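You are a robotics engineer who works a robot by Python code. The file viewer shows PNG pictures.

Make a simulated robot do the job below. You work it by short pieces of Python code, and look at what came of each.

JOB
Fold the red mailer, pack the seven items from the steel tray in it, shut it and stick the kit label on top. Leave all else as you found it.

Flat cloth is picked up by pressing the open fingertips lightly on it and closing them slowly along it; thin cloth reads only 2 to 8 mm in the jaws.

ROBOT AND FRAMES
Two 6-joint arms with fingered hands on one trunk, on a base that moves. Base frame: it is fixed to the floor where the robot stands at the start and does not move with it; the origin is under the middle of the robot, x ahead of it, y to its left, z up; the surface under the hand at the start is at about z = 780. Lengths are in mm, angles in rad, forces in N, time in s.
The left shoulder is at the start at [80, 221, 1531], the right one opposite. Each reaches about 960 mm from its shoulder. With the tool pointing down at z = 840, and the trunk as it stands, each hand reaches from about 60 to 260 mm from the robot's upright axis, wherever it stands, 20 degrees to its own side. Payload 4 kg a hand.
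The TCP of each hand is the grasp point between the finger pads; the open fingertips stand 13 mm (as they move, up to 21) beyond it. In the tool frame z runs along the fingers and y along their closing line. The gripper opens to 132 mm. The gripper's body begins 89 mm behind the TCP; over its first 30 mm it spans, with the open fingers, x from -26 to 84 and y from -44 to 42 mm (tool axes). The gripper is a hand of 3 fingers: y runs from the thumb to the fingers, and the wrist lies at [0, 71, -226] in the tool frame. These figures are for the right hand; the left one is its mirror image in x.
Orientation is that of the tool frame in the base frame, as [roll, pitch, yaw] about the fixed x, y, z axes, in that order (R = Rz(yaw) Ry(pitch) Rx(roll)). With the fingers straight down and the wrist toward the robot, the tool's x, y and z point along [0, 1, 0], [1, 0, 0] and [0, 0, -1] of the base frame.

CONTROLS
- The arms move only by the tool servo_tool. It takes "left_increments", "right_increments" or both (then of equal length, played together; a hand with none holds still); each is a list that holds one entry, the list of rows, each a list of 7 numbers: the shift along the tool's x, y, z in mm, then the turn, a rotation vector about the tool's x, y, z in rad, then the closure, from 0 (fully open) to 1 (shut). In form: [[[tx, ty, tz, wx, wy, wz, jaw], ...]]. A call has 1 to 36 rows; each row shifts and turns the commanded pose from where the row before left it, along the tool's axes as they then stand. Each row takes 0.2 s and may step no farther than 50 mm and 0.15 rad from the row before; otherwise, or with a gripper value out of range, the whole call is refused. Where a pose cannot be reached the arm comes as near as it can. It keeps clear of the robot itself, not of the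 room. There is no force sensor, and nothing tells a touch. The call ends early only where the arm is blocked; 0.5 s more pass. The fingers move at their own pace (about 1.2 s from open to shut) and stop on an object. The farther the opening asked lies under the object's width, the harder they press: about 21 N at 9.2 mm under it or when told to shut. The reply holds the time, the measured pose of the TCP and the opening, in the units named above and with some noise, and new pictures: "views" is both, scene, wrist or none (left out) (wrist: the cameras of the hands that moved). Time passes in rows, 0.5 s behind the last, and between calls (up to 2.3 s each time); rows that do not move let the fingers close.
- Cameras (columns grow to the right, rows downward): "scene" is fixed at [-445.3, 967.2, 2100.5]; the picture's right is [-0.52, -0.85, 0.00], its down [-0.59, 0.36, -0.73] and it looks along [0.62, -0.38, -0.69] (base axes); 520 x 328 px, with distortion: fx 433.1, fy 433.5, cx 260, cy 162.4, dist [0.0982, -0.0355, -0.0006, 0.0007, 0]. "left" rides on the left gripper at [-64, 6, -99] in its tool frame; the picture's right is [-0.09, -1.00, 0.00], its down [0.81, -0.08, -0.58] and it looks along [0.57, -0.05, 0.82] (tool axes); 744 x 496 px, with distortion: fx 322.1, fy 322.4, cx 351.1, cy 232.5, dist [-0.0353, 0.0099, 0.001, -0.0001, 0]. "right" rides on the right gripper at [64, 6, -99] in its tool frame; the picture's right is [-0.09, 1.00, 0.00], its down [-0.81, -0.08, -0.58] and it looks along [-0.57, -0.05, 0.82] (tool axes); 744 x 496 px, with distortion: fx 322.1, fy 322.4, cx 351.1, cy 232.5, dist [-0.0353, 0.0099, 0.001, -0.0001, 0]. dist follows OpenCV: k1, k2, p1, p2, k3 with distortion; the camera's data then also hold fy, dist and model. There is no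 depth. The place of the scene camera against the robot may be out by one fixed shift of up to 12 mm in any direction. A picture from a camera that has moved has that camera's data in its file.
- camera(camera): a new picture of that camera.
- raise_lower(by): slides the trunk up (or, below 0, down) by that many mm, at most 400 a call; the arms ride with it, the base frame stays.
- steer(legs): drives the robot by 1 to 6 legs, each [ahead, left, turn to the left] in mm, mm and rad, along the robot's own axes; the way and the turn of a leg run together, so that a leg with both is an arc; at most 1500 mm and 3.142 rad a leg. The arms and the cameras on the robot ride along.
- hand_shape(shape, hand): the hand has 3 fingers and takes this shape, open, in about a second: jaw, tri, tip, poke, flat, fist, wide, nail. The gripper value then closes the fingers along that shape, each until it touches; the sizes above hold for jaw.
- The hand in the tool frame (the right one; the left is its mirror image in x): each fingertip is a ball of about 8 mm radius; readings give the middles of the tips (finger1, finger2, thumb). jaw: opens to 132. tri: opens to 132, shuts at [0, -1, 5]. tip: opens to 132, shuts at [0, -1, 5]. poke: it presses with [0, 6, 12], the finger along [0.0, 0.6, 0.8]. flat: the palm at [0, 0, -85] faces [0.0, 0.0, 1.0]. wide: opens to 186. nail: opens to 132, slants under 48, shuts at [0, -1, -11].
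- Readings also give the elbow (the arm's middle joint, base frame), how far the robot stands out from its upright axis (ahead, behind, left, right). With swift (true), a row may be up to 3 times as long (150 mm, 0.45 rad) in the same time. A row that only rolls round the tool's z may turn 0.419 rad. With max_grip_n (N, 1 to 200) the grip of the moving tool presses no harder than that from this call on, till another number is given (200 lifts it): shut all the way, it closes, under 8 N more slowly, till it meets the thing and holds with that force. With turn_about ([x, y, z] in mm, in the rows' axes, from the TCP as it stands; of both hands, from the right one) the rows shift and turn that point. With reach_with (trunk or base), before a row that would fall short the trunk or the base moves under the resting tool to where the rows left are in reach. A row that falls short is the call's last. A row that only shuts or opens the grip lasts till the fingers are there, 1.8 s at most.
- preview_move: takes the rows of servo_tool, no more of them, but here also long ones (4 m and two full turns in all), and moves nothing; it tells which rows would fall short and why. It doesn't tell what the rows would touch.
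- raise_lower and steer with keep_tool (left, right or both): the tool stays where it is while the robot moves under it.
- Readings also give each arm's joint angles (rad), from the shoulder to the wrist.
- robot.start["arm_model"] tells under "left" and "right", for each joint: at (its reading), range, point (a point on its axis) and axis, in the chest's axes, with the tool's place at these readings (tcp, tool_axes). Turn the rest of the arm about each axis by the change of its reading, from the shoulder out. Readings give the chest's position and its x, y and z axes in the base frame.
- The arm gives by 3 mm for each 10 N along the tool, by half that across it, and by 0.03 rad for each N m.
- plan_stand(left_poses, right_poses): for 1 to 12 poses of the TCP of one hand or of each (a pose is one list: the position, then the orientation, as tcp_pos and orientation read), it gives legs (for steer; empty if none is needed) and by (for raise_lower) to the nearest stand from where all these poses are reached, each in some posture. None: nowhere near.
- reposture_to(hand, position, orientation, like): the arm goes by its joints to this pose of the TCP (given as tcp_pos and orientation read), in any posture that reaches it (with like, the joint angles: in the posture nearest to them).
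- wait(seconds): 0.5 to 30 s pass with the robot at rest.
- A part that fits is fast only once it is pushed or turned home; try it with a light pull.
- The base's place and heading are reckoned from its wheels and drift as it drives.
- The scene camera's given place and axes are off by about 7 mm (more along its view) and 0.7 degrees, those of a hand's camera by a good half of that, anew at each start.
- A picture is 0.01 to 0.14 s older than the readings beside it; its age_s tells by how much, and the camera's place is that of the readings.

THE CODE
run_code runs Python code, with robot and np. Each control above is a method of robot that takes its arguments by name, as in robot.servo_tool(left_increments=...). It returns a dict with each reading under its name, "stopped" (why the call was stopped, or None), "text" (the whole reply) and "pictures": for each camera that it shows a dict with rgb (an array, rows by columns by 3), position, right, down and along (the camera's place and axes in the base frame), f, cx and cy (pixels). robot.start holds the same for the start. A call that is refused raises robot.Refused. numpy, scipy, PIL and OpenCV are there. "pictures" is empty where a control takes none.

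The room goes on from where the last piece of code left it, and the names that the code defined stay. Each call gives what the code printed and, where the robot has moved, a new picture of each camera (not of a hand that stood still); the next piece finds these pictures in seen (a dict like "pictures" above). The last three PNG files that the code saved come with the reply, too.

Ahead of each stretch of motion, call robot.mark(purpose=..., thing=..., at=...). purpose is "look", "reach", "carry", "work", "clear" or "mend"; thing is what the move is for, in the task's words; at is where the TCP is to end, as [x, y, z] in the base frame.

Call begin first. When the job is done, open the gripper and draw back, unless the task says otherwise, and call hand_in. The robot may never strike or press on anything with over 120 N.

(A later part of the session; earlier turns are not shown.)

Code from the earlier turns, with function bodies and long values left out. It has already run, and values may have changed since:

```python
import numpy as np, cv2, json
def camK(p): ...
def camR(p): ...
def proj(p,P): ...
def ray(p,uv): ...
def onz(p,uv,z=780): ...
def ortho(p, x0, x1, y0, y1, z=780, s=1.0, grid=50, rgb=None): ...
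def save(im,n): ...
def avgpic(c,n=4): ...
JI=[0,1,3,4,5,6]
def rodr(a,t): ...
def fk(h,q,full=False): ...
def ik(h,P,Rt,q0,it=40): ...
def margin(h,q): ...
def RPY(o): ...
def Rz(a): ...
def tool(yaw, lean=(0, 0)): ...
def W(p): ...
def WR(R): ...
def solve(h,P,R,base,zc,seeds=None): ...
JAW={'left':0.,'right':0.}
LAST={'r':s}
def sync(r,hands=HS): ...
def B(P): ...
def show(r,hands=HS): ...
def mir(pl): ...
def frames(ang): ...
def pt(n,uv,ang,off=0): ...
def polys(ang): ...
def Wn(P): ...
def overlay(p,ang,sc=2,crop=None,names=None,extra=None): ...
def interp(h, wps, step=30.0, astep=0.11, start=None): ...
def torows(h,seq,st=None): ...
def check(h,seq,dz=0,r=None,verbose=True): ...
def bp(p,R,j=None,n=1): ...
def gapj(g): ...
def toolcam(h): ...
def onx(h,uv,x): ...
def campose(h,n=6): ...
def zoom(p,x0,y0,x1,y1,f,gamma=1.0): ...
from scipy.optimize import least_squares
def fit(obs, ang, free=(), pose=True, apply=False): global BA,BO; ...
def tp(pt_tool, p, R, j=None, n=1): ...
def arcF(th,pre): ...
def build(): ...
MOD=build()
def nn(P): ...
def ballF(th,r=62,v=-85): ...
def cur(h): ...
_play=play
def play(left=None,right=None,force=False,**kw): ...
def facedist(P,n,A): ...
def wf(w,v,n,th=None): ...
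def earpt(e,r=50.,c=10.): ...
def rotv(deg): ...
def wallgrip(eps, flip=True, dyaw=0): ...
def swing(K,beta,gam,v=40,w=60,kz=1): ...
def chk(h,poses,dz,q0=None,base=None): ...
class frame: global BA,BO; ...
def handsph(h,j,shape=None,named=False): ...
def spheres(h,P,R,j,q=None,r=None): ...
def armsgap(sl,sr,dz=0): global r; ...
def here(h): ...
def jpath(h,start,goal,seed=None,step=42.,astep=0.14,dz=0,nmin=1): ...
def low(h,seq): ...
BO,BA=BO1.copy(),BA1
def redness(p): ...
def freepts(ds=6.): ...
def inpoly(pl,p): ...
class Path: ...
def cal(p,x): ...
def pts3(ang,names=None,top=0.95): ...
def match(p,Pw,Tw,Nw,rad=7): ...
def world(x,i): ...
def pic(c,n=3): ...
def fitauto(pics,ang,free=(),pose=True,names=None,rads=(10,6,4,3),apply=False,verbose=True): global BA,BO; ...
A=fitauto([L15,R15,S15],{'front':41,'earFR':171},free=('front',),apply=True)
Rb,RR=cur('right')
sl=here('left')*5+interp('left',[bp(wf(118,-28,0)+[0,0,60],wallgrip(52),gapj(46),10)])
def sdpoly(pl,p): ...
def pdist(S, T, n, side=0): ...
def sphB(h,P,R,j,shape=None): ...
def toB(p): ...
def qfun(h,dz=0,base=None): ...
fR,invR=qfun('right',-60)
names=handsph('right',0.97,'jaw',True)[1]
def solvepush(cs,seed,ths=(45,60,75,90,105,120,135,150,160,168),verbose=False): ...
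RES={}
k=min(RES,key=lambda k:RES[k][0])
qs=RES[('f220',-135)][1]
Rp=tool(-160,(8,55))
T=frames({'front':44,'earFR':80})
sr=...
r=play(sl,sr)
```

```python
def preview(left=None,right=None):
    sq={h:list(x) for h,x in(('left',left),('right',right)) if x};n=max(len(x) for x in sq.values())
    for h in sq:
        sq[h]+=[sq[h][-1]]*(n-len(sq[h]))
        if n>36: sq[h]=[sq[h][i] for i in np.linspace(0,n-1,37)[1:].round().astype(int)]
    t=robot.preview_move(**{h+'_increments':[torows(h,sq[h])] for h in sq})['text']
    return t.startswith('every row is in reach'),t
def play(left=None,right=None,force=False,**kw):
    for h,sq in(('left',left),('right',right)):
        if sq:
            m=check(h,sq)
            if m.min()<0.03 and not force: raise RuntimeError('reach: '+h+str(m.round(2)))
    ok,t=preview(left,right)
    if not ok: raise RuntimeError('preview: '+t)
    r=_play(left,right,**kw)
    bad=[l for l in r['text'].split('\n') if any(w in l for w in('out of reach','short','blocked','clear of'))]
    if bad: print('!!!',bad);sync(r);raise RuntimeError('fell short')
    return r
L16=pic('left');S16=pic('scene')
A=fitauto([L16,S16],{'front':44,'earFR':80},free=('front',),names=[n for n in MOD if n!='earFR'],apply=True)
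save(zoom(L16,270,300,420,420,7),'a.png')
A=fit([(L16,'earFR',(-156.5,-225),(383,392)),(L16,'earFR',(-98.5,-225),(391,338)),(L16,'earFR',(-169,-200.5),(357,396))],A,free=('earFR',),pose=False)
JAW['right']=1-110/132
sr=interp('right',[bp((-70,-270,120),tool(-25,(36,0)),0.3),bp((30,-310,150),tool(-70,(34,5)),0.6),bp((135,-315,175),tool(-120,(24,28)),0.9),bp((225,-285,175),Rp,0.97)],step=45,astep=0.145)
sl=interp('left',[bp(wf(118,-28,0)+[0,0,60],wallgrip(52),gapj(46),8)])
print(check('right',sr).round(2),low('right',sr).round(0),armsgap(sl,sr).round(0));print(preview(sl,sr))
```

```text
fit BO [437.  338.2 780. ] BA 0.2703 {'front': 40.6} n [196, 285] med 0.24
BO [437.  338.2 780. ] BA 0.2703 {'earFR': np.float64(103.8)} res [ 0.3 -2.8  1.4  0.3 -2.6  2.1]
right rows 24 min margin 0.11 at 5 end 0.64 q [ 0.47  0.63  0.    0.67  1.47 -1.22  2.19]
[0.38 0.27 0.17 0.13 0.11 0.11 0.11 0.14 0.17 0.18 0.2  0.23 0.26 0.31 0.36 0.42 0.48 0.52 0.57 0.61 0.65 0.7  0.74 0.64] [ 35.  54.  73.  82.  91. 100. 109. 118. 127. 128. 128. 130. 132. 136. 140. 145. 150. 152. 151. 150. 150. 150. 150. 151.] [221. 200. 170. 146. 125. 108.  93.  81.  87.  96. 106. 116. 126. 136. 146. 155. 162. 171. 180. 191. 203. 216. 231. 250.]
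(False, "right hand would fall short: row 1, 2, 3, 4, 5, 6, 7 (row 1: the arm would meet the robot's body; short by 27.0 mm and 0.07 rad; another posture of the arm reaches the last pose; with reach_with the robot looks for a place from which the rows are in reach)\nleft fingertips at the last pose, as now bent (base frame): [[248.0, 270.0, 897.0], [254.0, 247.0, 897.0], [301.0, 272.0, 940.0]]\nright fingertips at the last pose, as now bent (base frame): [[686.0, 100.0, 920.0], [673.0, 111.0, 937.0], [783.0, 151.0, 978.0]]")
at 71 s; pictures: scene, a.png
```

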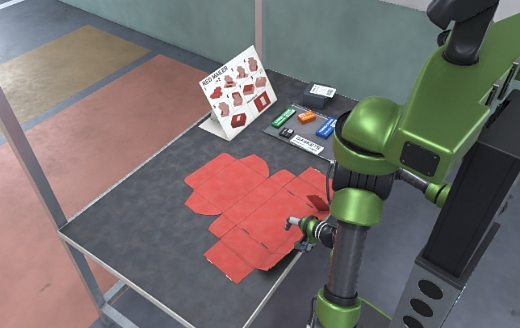

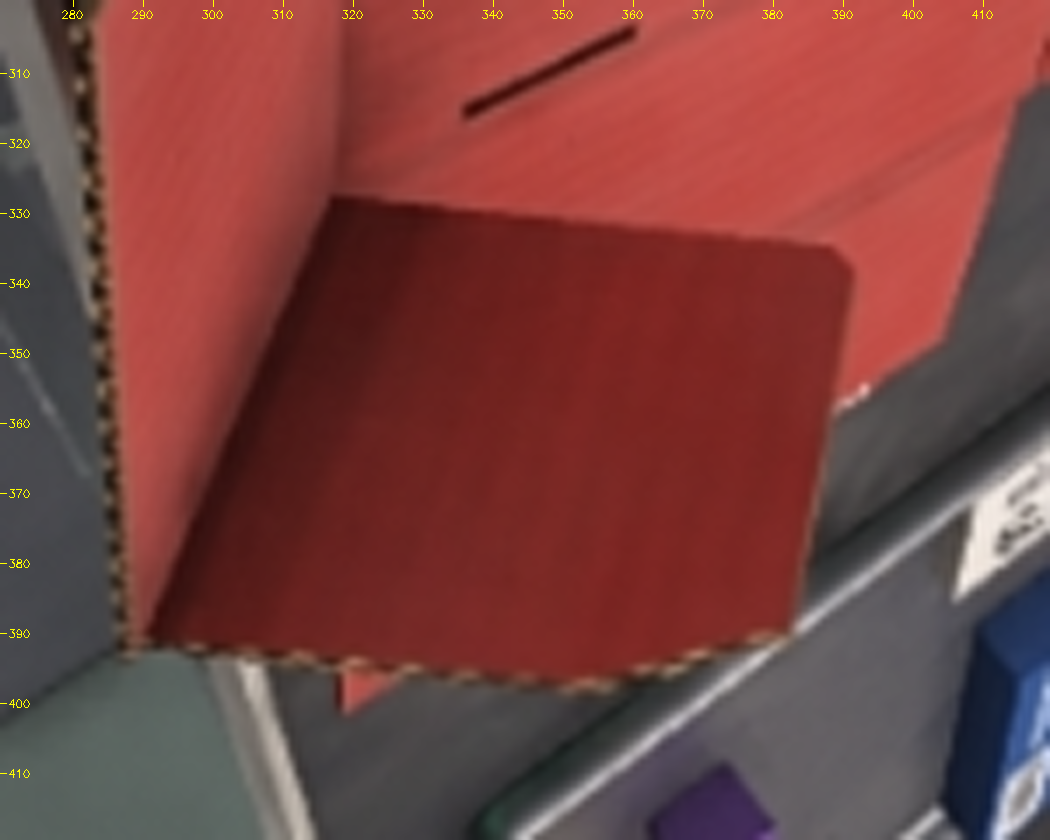

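```python
print(LAST['r']['right_joint angles'],LAST['r']['right_elbow'],LAST['r']['left_joint angles'],LAST['r']['left_elbow'])
for w1 in[((-70,-232,92),tool(-12,(36,0))),((-50,-228,90),tool(-10,(32,0))),((-40,-225,85),tool(-8,(28,0)))]:
    sr=interp('right',[bp(w1[0],w1[1],0.3),bp((50,-275,135),tool(-65,(30,5)),0.6),bp((145,-300,170),tool(-120,(22,28)),0.9),bp((225,-285,175),Rp,0.97)],step=45,astep=0.145)
    o=chk('right',sr,0);print([c[[0,1,3]].round(2).tolist() for a,b,c in o[:8]]);m=check('right',sr);ok,t=preview(sl,sr);print(t[:200],armsgap(sl,sr).min(),low('right',sr).min())
    if ok and m.min()>0.03: break
```

```text
[0.183, -0.644, 0.0, 2.126, 0.145, -1.496, -0.047] [-60.4, -12.3, 1136.9] [-1.121, -0.705, 0.0, 2.096, -1.374, -1.045, -1.515] [-141.8, 591.9, 1148.4]
[[0.11, -0.51, 2.1], [0.08, -0.38, 2.06], [0.14, -0.33, 2.03], [0.19, -0.27, 2.01], [0.24, -0.22, 1.97], [0.28, -0.17, 1.93], [0.31, -0.12, 1.89], [0.34, -0.07, 1.85]]
right rows 24 min margin 0.14 at 5 end 0.64 q [ 0.47  0.63  0.    0.67  1.47 -1.22  2.19]
every row is in reach
left fingertips at the last pose, as now bent (base frame): [[248.0, 270.0, 897.0], [254.0, 247.0, 897.0], [301.0, 272.0, 940.0]]
right fingertips at the last pose, as now bent ( 86.60312615304377 29.75757443666589
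at 71 s; pictures: scene
```

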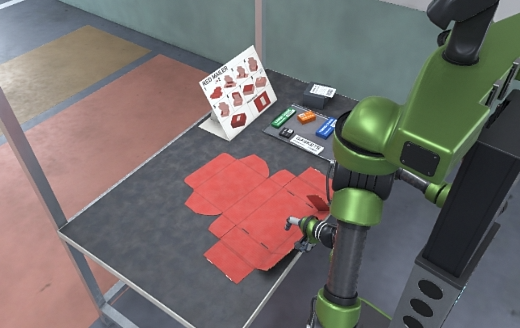

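```python
robot.mark(purpose='reach',thing='red mailer front wall and lid',at=sl[-1][0].tolist())
r=play(sl,sr)
r=robot.raise_lower(by=-60);sync(r);show(r)
R16=pic('right');L16=pic('left');S16=pic('scene')
A=fitauto([L16,R16,S16],{'front':41,'earFR':103},free=('front','earFR'),apply=True)
save(overlay(R16,A,2),'a.png');save(overlay(L16,A,2),'b.png');save(overlay(S16,A,5,(155,115,385,295)),'c.png')
```

```text
left rows 8 min margin 0.38 at 7 end 0.38 q [-1.49 -0.39  0.    1.95 -1.36 -1.46 -1.59]
right rows 24 min margin 0.14 at 5 end 0.64 q [ 0.47  0.63  0.    0.67  1.47 -1.22  2.19]
t 77.4 stopped None chest [-7.7, 198.0, 1458.1] base [-11.1, 193.4, 0.304]
left box [-177.9  -28.8  140.9] err [-0.  -0.8 -2.1] rerr [ 0.002  0.    -0.004] gap 46.6 marg [0.36 0.76 0.62 1.5  0.54 1.42]
   tips tool [[-11.9, 30.8, 5.0], [12.3, 30.0, 4.8], [0.0, -32.0, 3.6]] box [[-199.1, -16.7, 118.0], [-198.7, -40.9, 118.6], [-150.5, -28.9, 157.8]]
right box [ 227.6 -286.6  175.4] err [ 2.6 -1.6  0.4] rerr [-0.006  0.001 -0.002] gap 3.9 marg [1.39 1.56 0.7  1.41 0.79 0.78]
   tips tool [[11.4, 11.1, 6.3], [-11.9, 9.8, 4.3], [0.5, -11.2, 4.0]] box [[222.8, -289.5, 159.2], [214.5, -277.8, 177.8], [238.5, -282.1, 177.1]]
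t 78.8 stopped None chest [-7.4, 196.5, 1398.8] base [-11.1, 193.4, 0.304]
left box [-178.   -27.8   82. ] err [0. 0. 0.] rerr [0. 0. 0.] gap 46.6 marg [0.36 0.76 0.62 1.5  0.54 1.42]
   tips tool [[-11.9, 30.8, 5.0], [12.3, 30.0, 4.8], [0.0, -32.0, 3.6]] box [[-199.1, -15.7, 59.1], [-198.7, -39.9, 59.7], [-150.6, -28.0, 98.9]]
right box [ 226.8 -286.1  116.5] err [0. 0. 0.] rerr [0. 0. 0.] gap 3.9 marg [1.39 1.56 0.7  1.41 0.79 0.78]
   tips tool [[11.4, 11.1, 6.3], [-11.9, 9.8, 4.3], [0.5, -11.2, 4.0]] box [[221.9, -288.9, 100.3], [213.7, -277.2, 118.9], [237.6, -281.6, 118.2]]
fit BO [434.9 342.6 780. ] BA 0.2645 {'front': 41.4, 'earFR': 99.8} n [140, 194, 278] med 0.4
at 79 s; pictures: scene, right, left, a.png, b.png, c.png
```

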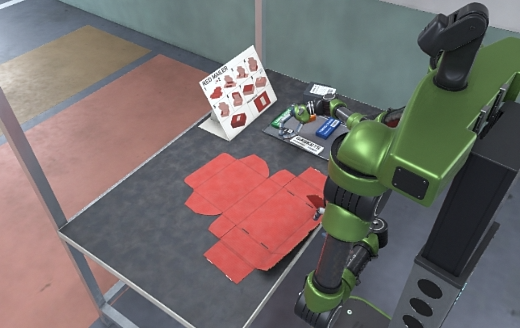

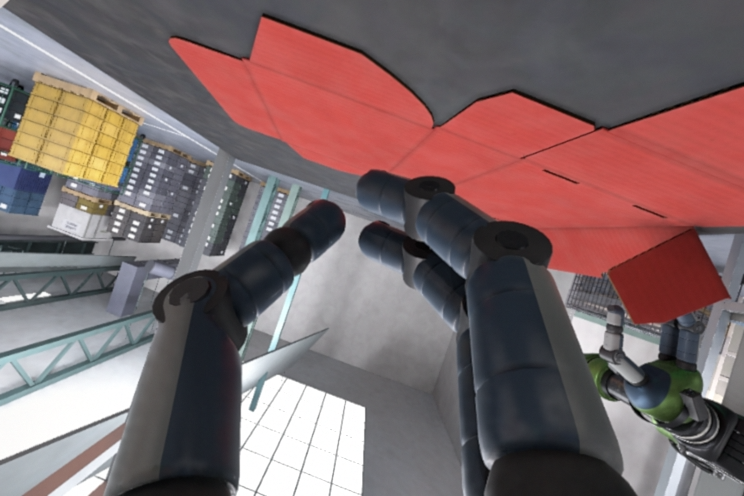

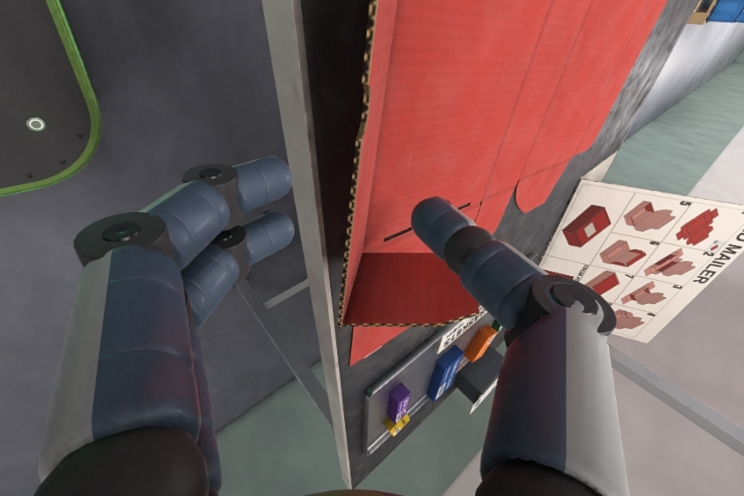

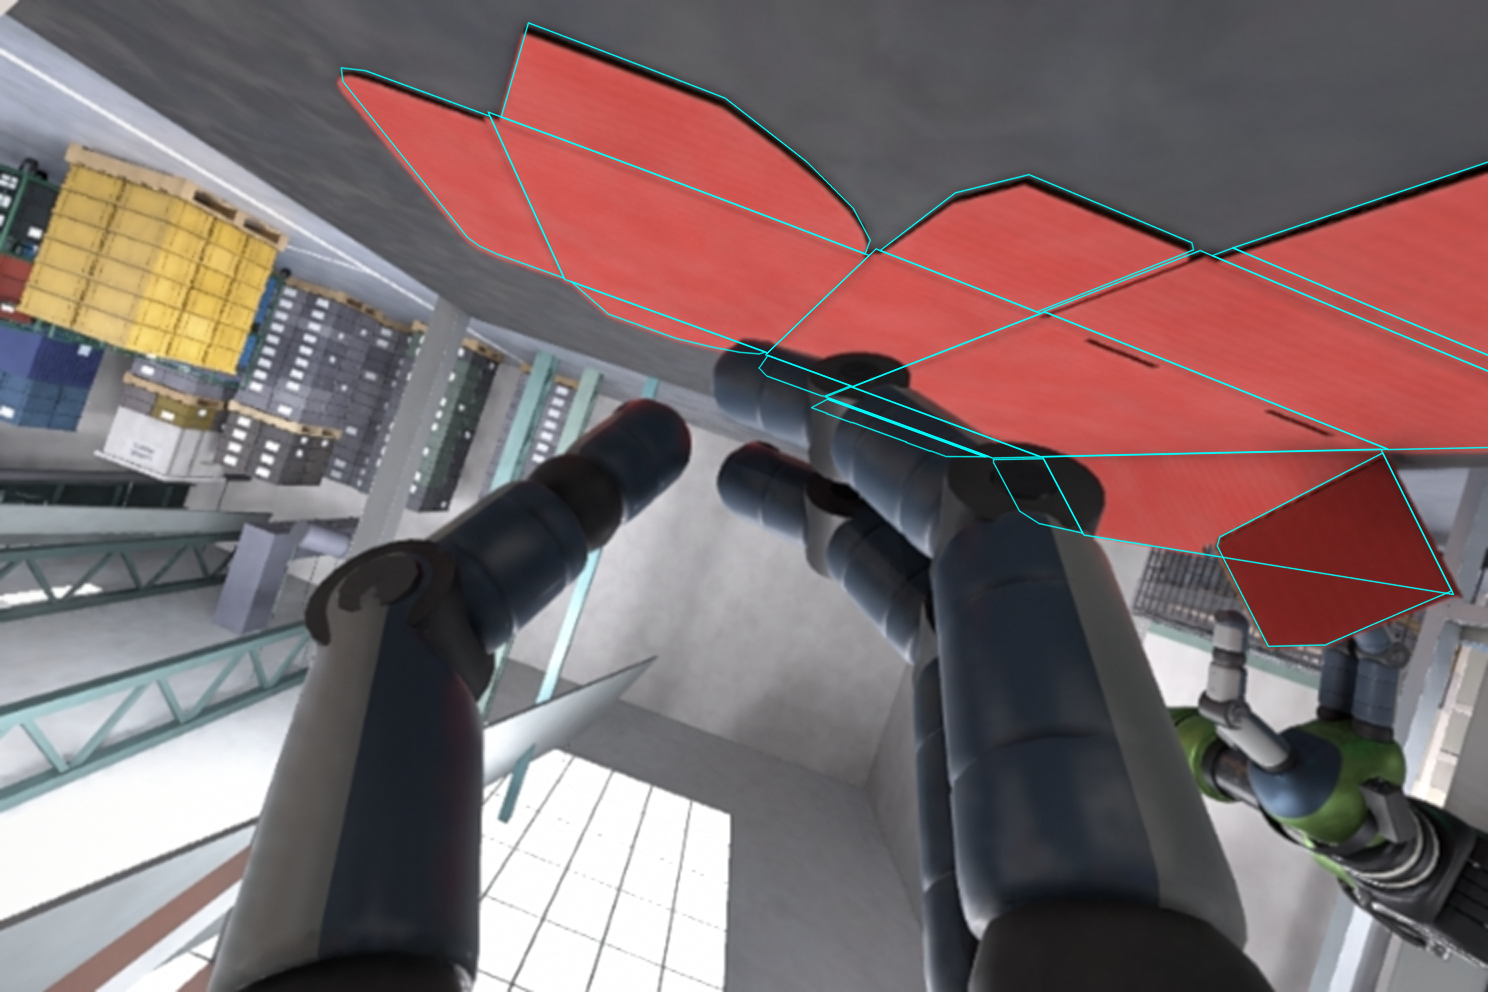

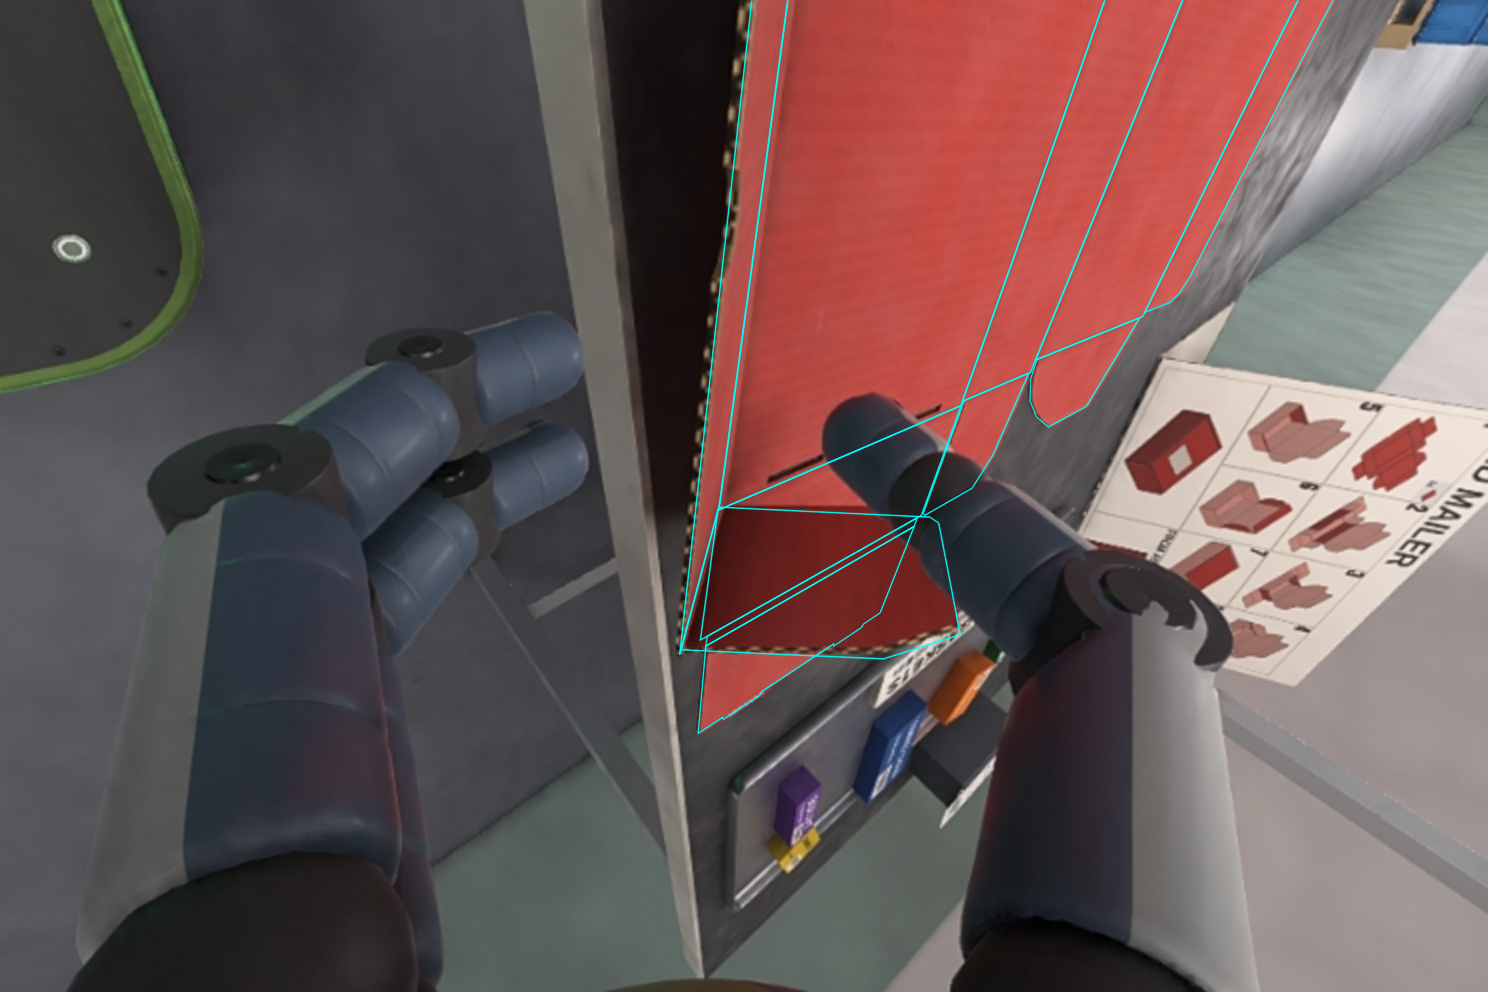

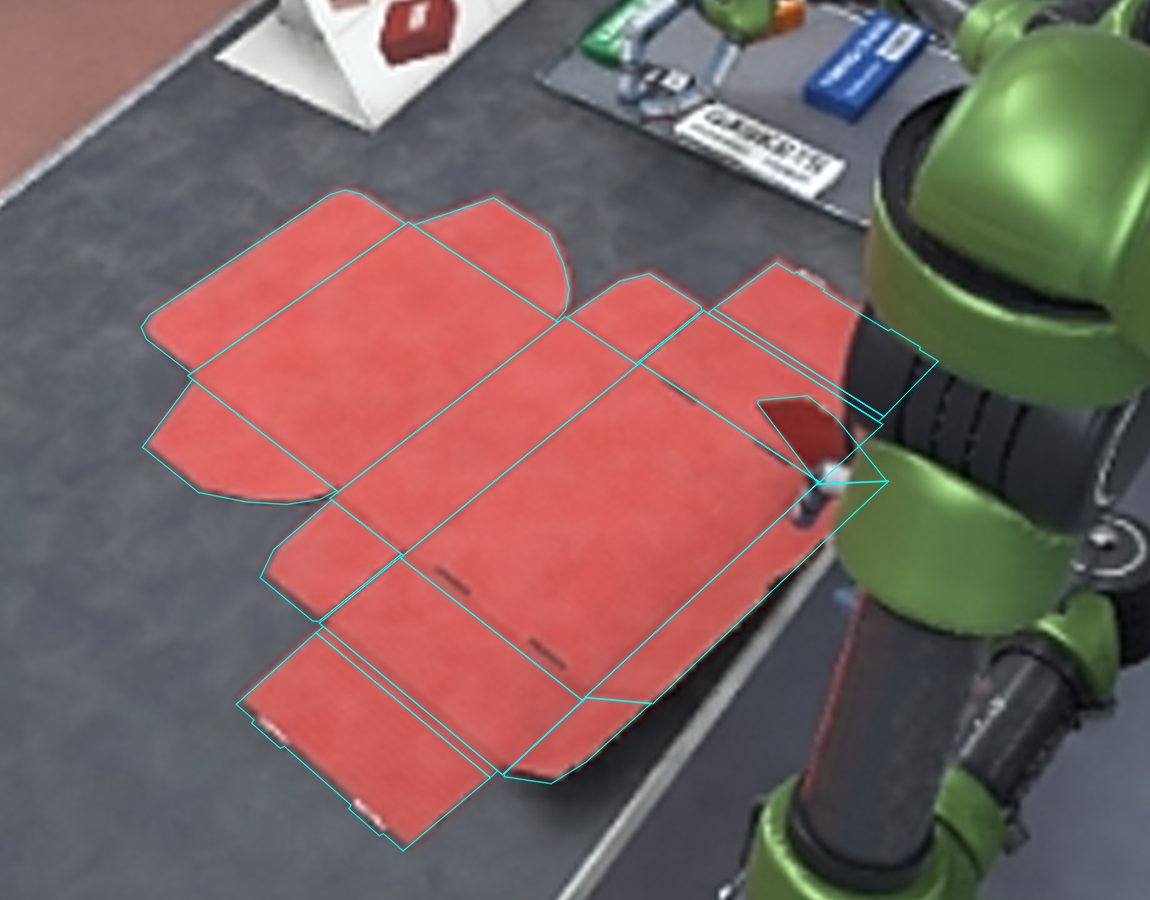

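```python
BO=np.array([436.8,338.2,780.]);BA=0.270
JP=(0,0,4.)
def sw(K,b,g,e,j=None,n=1,v=-30,kz=1): return tp(JP,swing(K,b,g,v=v,w=53,kz=kz),wallgrip(e),j,n)
g0=interp('left',[sw(93,0,42,46,gapj(36),3),sw(93,0,42,46,1.0,3),sw(93,0,42,46,1.0,1)])
up=[(80,6,42,50),(50,16,42,59),(8,30,42,72),(-22,48,42,87),(-22,70,42,104),(-22,90,42,117),(-22,105,42,128),(-22,119,42,139)]
g1=interp('left',[sw(*a) for a in up],step=36,astep=0.13,start=g0[-1])
print(check('left',g0+g1).round(2),low('left',g0).round(0));print(preview(g0+g1)[1][:300]);print(armsgap(g0+g1,here('right')).round(0))
```

```text
left rows 25 min margin -0.01 at 24 end -0.01 q [-0.38  1.1   0.    0.29  0.05 -1.53 -2.8 ]
[ 0.41  0.45  0.49  0.49  0.49  0.49  0.49  0.5   0.51  0.51  0.4   0.31  0.27  0.24  0.23  0.24  0.16  0.08  0.06  0.05  0.05  0.08  0.12  0.22 -0.01] [31. 18.  5. 10. 16. 22. 22.]
every row is in reach
left fingertips at the last pose, as now bent (base frame): [[535.0, 347.0, 984.0], [542.0, 324.0, 983.0], [579.0, 347.0, 937.0]]
[253. 257. 263. 263. 263. 263. 263. 248. 237. 227. 216. 208. 202. 199. 198. 200. 208. 220. 233. 247. 260. 274. 258. 245. 235.]
at 79 s; pictures: scene
```

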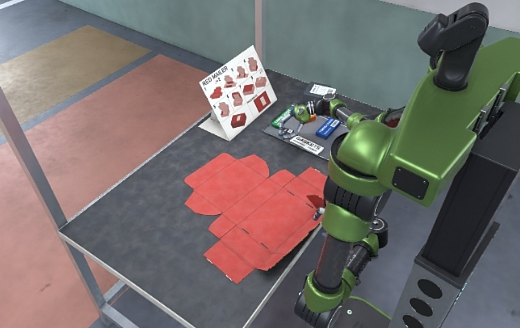

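```python
robot.mark(purpose='reach',thing='red mailer front wall',at=g0[-1][0].tolist())
r=play(g0,None,max_grip_n=200)
L17=pic('left',2);R17=pic('right',2);save(overlay(L17,{'front':42,'earFR':103},2),'a.png')
```

```text
left rows 7 min margin 0.41 at 0 end 0.49 q [-1.37 -0.33  0.    1.72 -1.51 -1.32 -1.41]
t 82.3 stopped None chest [-7.0, 196.5, 1398.7] base [-11.1, 193.4, 0.304]
left box [-135.6  -31.7   39.1] err [-0.4 -1.7 -0.2] rerr [-0.001 -0.002  0.003] gap 0.0 marg [0.47 0.82 0.85 1.36 0.66 1.6 ]
   tips tool [[-12.6, 7.5, 4.5], [12.0, 7.2, 5.2], [-0.3, -6.8, 2.6]] box [[-137.9, -19.1, 30.6], [-137.1, -43.7, 30.4], [-128.9, -31.4, 42.0]]
at 82 s; pictures: scene, left, a.png
```

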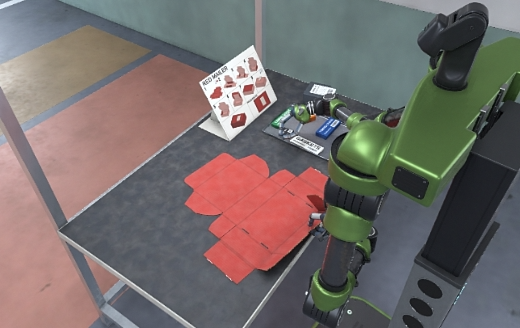

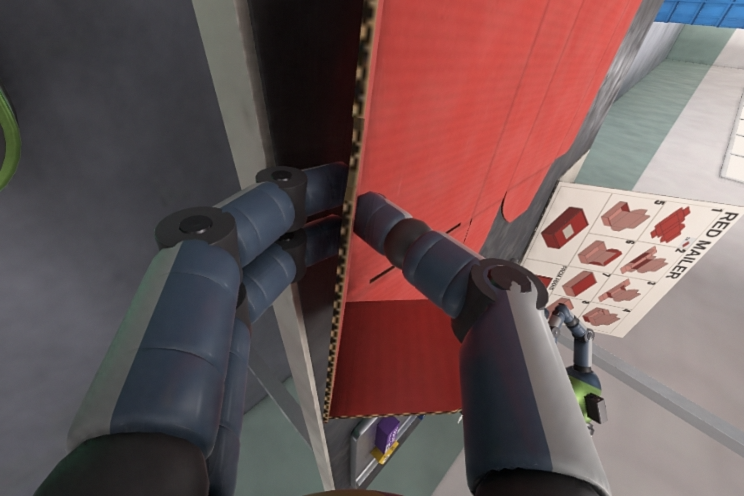

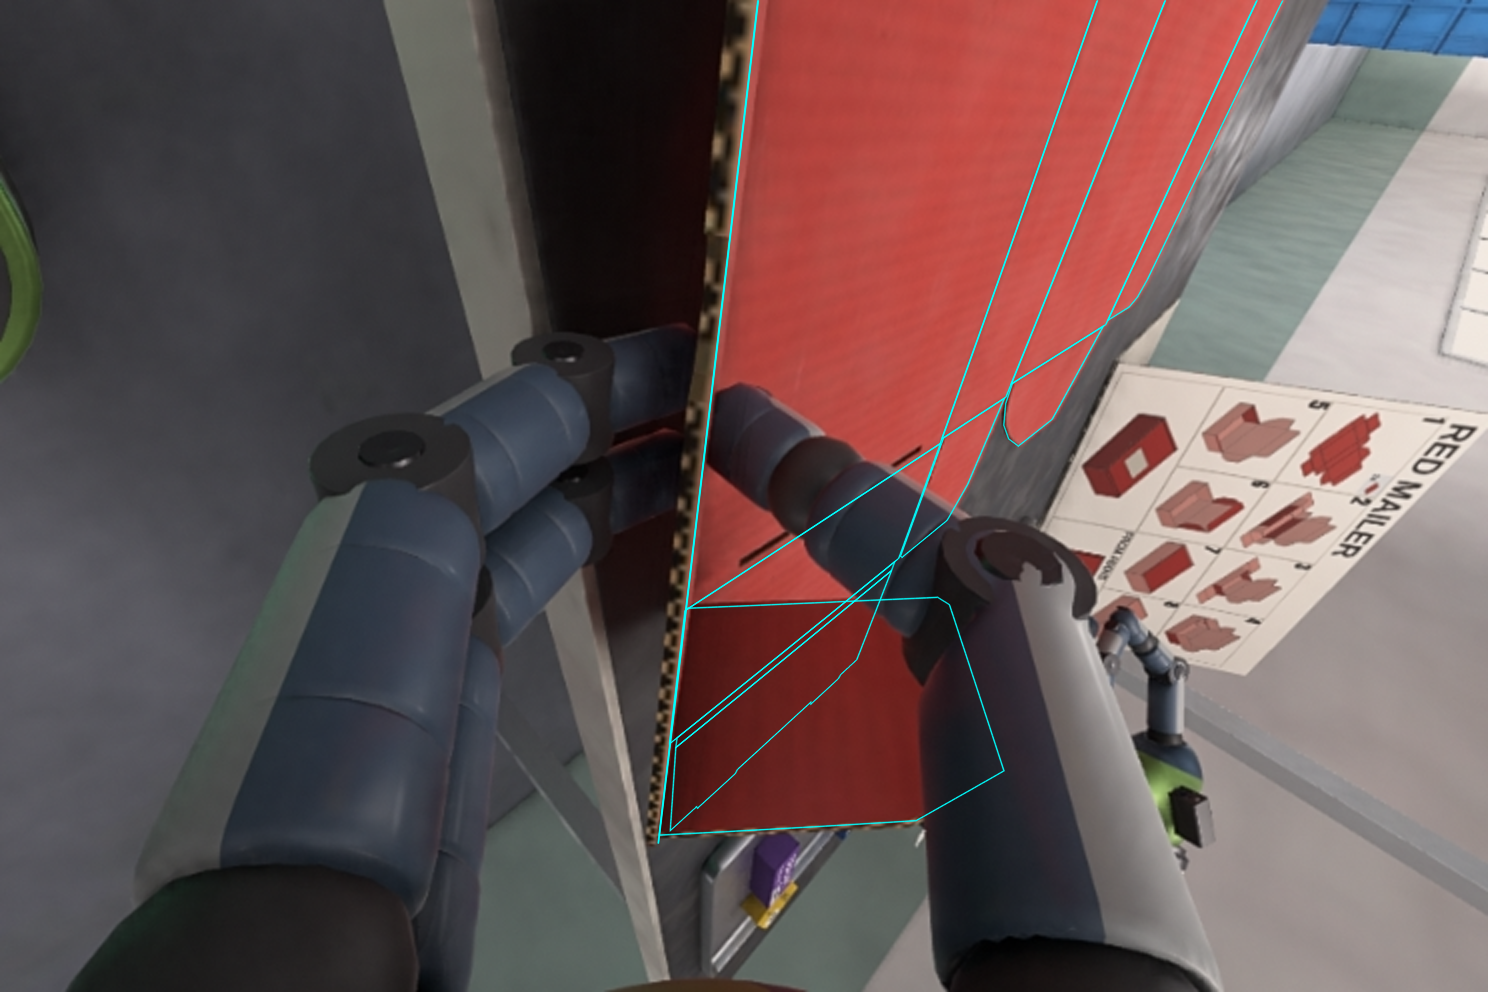

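```python
def frames(ang):
    T={}
    for n,(par,hp,ax,pl) in MOD.items():
        if par is None:
            R=rodr([1,0,0],np.radians(ang.get('roll',0)))@rodr([0,1,0],np.radians(ang.get('pitch',0)));k=np.array([93.,0,0])
            T[n]=(R,k-R@k+np.array([ang.get('du',0),0,1+ang.get('dz',0)]));continue
        R,t=T[par];Ri=rodr(ax,np.radians(ang.get(n,0)));p=np.array([hp[0],hp[1],0.])
        T[n]=(R@Ri,t+R@(p-Ri@p))
    return T
up=[(80,6,42,50),(50,16,42,59),(5,30,42,72),(-28,48,42,87),(-28,70,42,103)]
g1=interp('left',[sw(*a) for a in up],step=32,astep=0.12)
robot.mark(purpose='work',thing='red mailer back wall crease',at=sw(-28,115,42,135)[0].tolist())
r=play(g1,None)
L17=pic('left',2);R17=pic('right',2);S17=pic('scene',2)
A={'front':42,'earFR':103,'pitch':70,'back':70,'du':-121}
save(overlay(R17,A,2),'a.png');save(overlay(L17,A,2),'b.png');save(overlay(S17,A,5,(155,115,385,295)),'c.png')
```

```text
left rows 11 min margin 0.09 at 10 end 0.09 q [-0.68  0.2   0.    2.12 -0.29 -1.92 -2.65]
t 85.1 stopped None chest [-6.1, 197.0, 1398.8] base [-11.1, 193.4, 0.304]
left box [-71.8 -30.3 226.8] err [-0.9 -0.3 -2. ] rerr [ 0.002 -0.003  0.001] gap 0.0 marg [1.17 1.34 0.43 2.56 0.09 0.36]
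   tips tool [[-12.0, 7.5, 4.7], [12.0, 7.2, 5.2], [0.0, -5.3, 3.3]] box [[-80.1, -18.3, 223.9], [-79.9, -42.3, 223.3], [-67.3, -30.2, 222.4]]
at 85 s; pictures: scene, left, a.png, b.png, c.png
```

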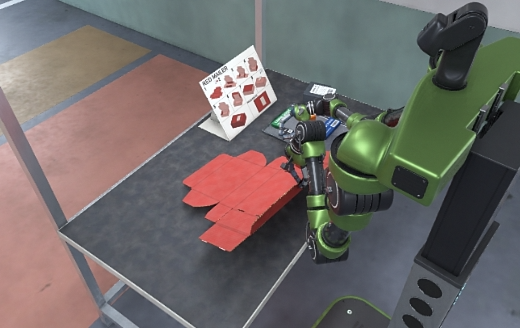

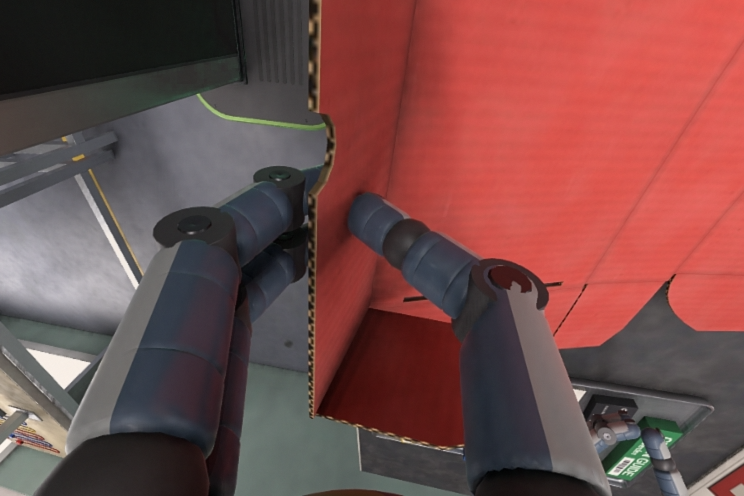

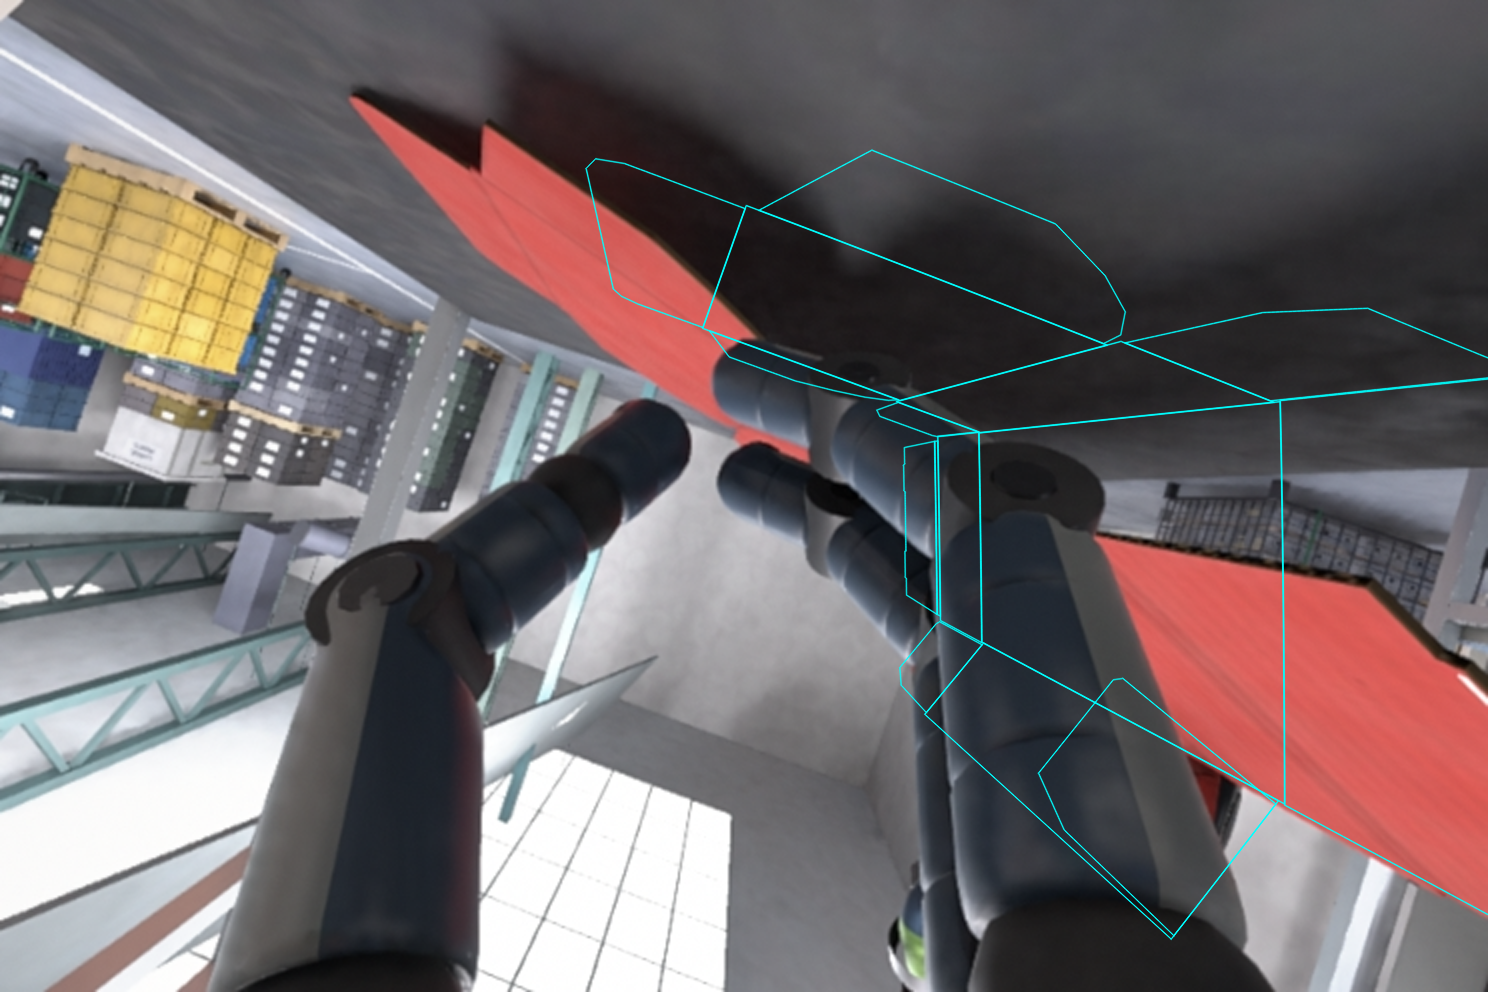

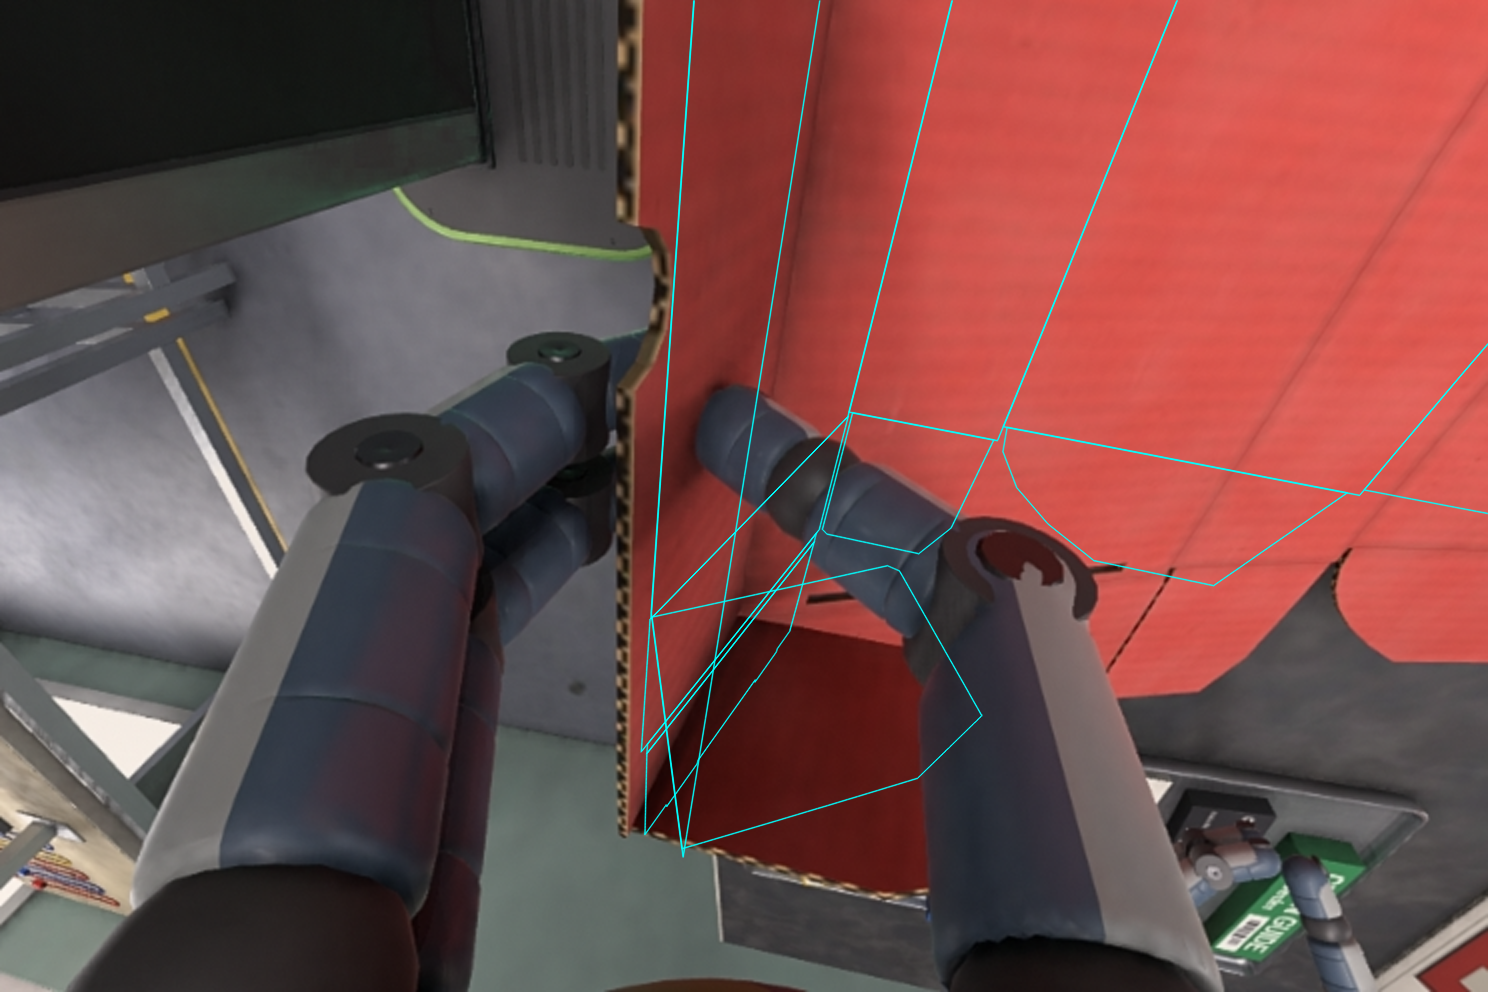

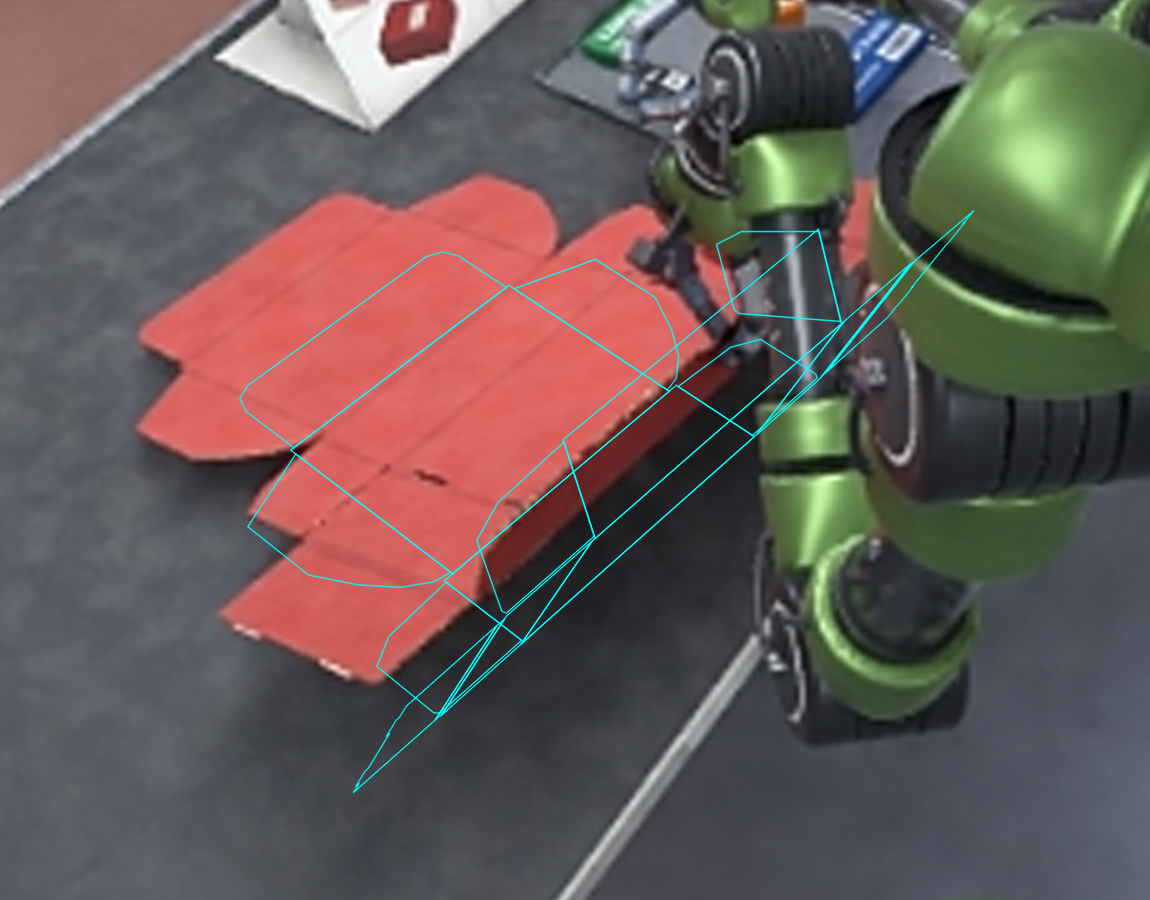

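```python
A={'front':62,'earFR':103,'pitch':23,'back':2,'du':5,'dz':128}
A=fit([(L17,'base',(68,-131),(562,283)),(L17,'base',(-68,-136),(404,300)),(L17,'base',(94,-136.5),(586,285)),(L17,'lid',(176.5,-127.5),(674,275)),(L17,'front',(-174.5,-136.5),(312,416)),(L17,'front',(-93,-136.5),(370,308)),(L17,'earBR',(169,-200.5),(621,331)),(L17,'earBR',(156.5,-225),(600,345)),
 (R17,'flapR',(321.5,-202.5),(242,62)),(R17,'tuck',(354.5,-124),(239,85)),(S17,'inL',(85,311.5),(199,237.5)),(S17,'inL',(-85,311.5),(230.5,251.5)),(S17,'flapL',(321.5,202.5),(182,200.5)),(S17,'flapR',(321.5,-202.5),(251,149.5))],A,free=('front','pitch','back','dz','roll','lid'))
save(overlay(R17,A,2),'a.png');save(overlay(L17,A,2),'b.png');save(overlay(S17,A,5,(155,115,385,295)),'c.png')
```

```text
BO [440.6 343.9 780. ] BA 0.2965 {'front': np.float64(58.2), 'pitch': np.float64(23.0), 'back': np.float64(3.6), 'dz': np.float64(97.0), 'roll': np.float64(0.3), 'lid': np.float64(4.0)} res [ 0.4 -0.4 -5.   2.9 -0.  -0.1  1.6 -1.4 -0.2  0.5 -5.1 -1.3  0.4 -1.2 -2.4  1.3 -0.6 -3.8 -3.  -0.1 -0.5  0.8  0.3  0.9 -1.   0.2 -0.6 -0. ]
at 85 s; pictures: a.png, b.png, c.png
```

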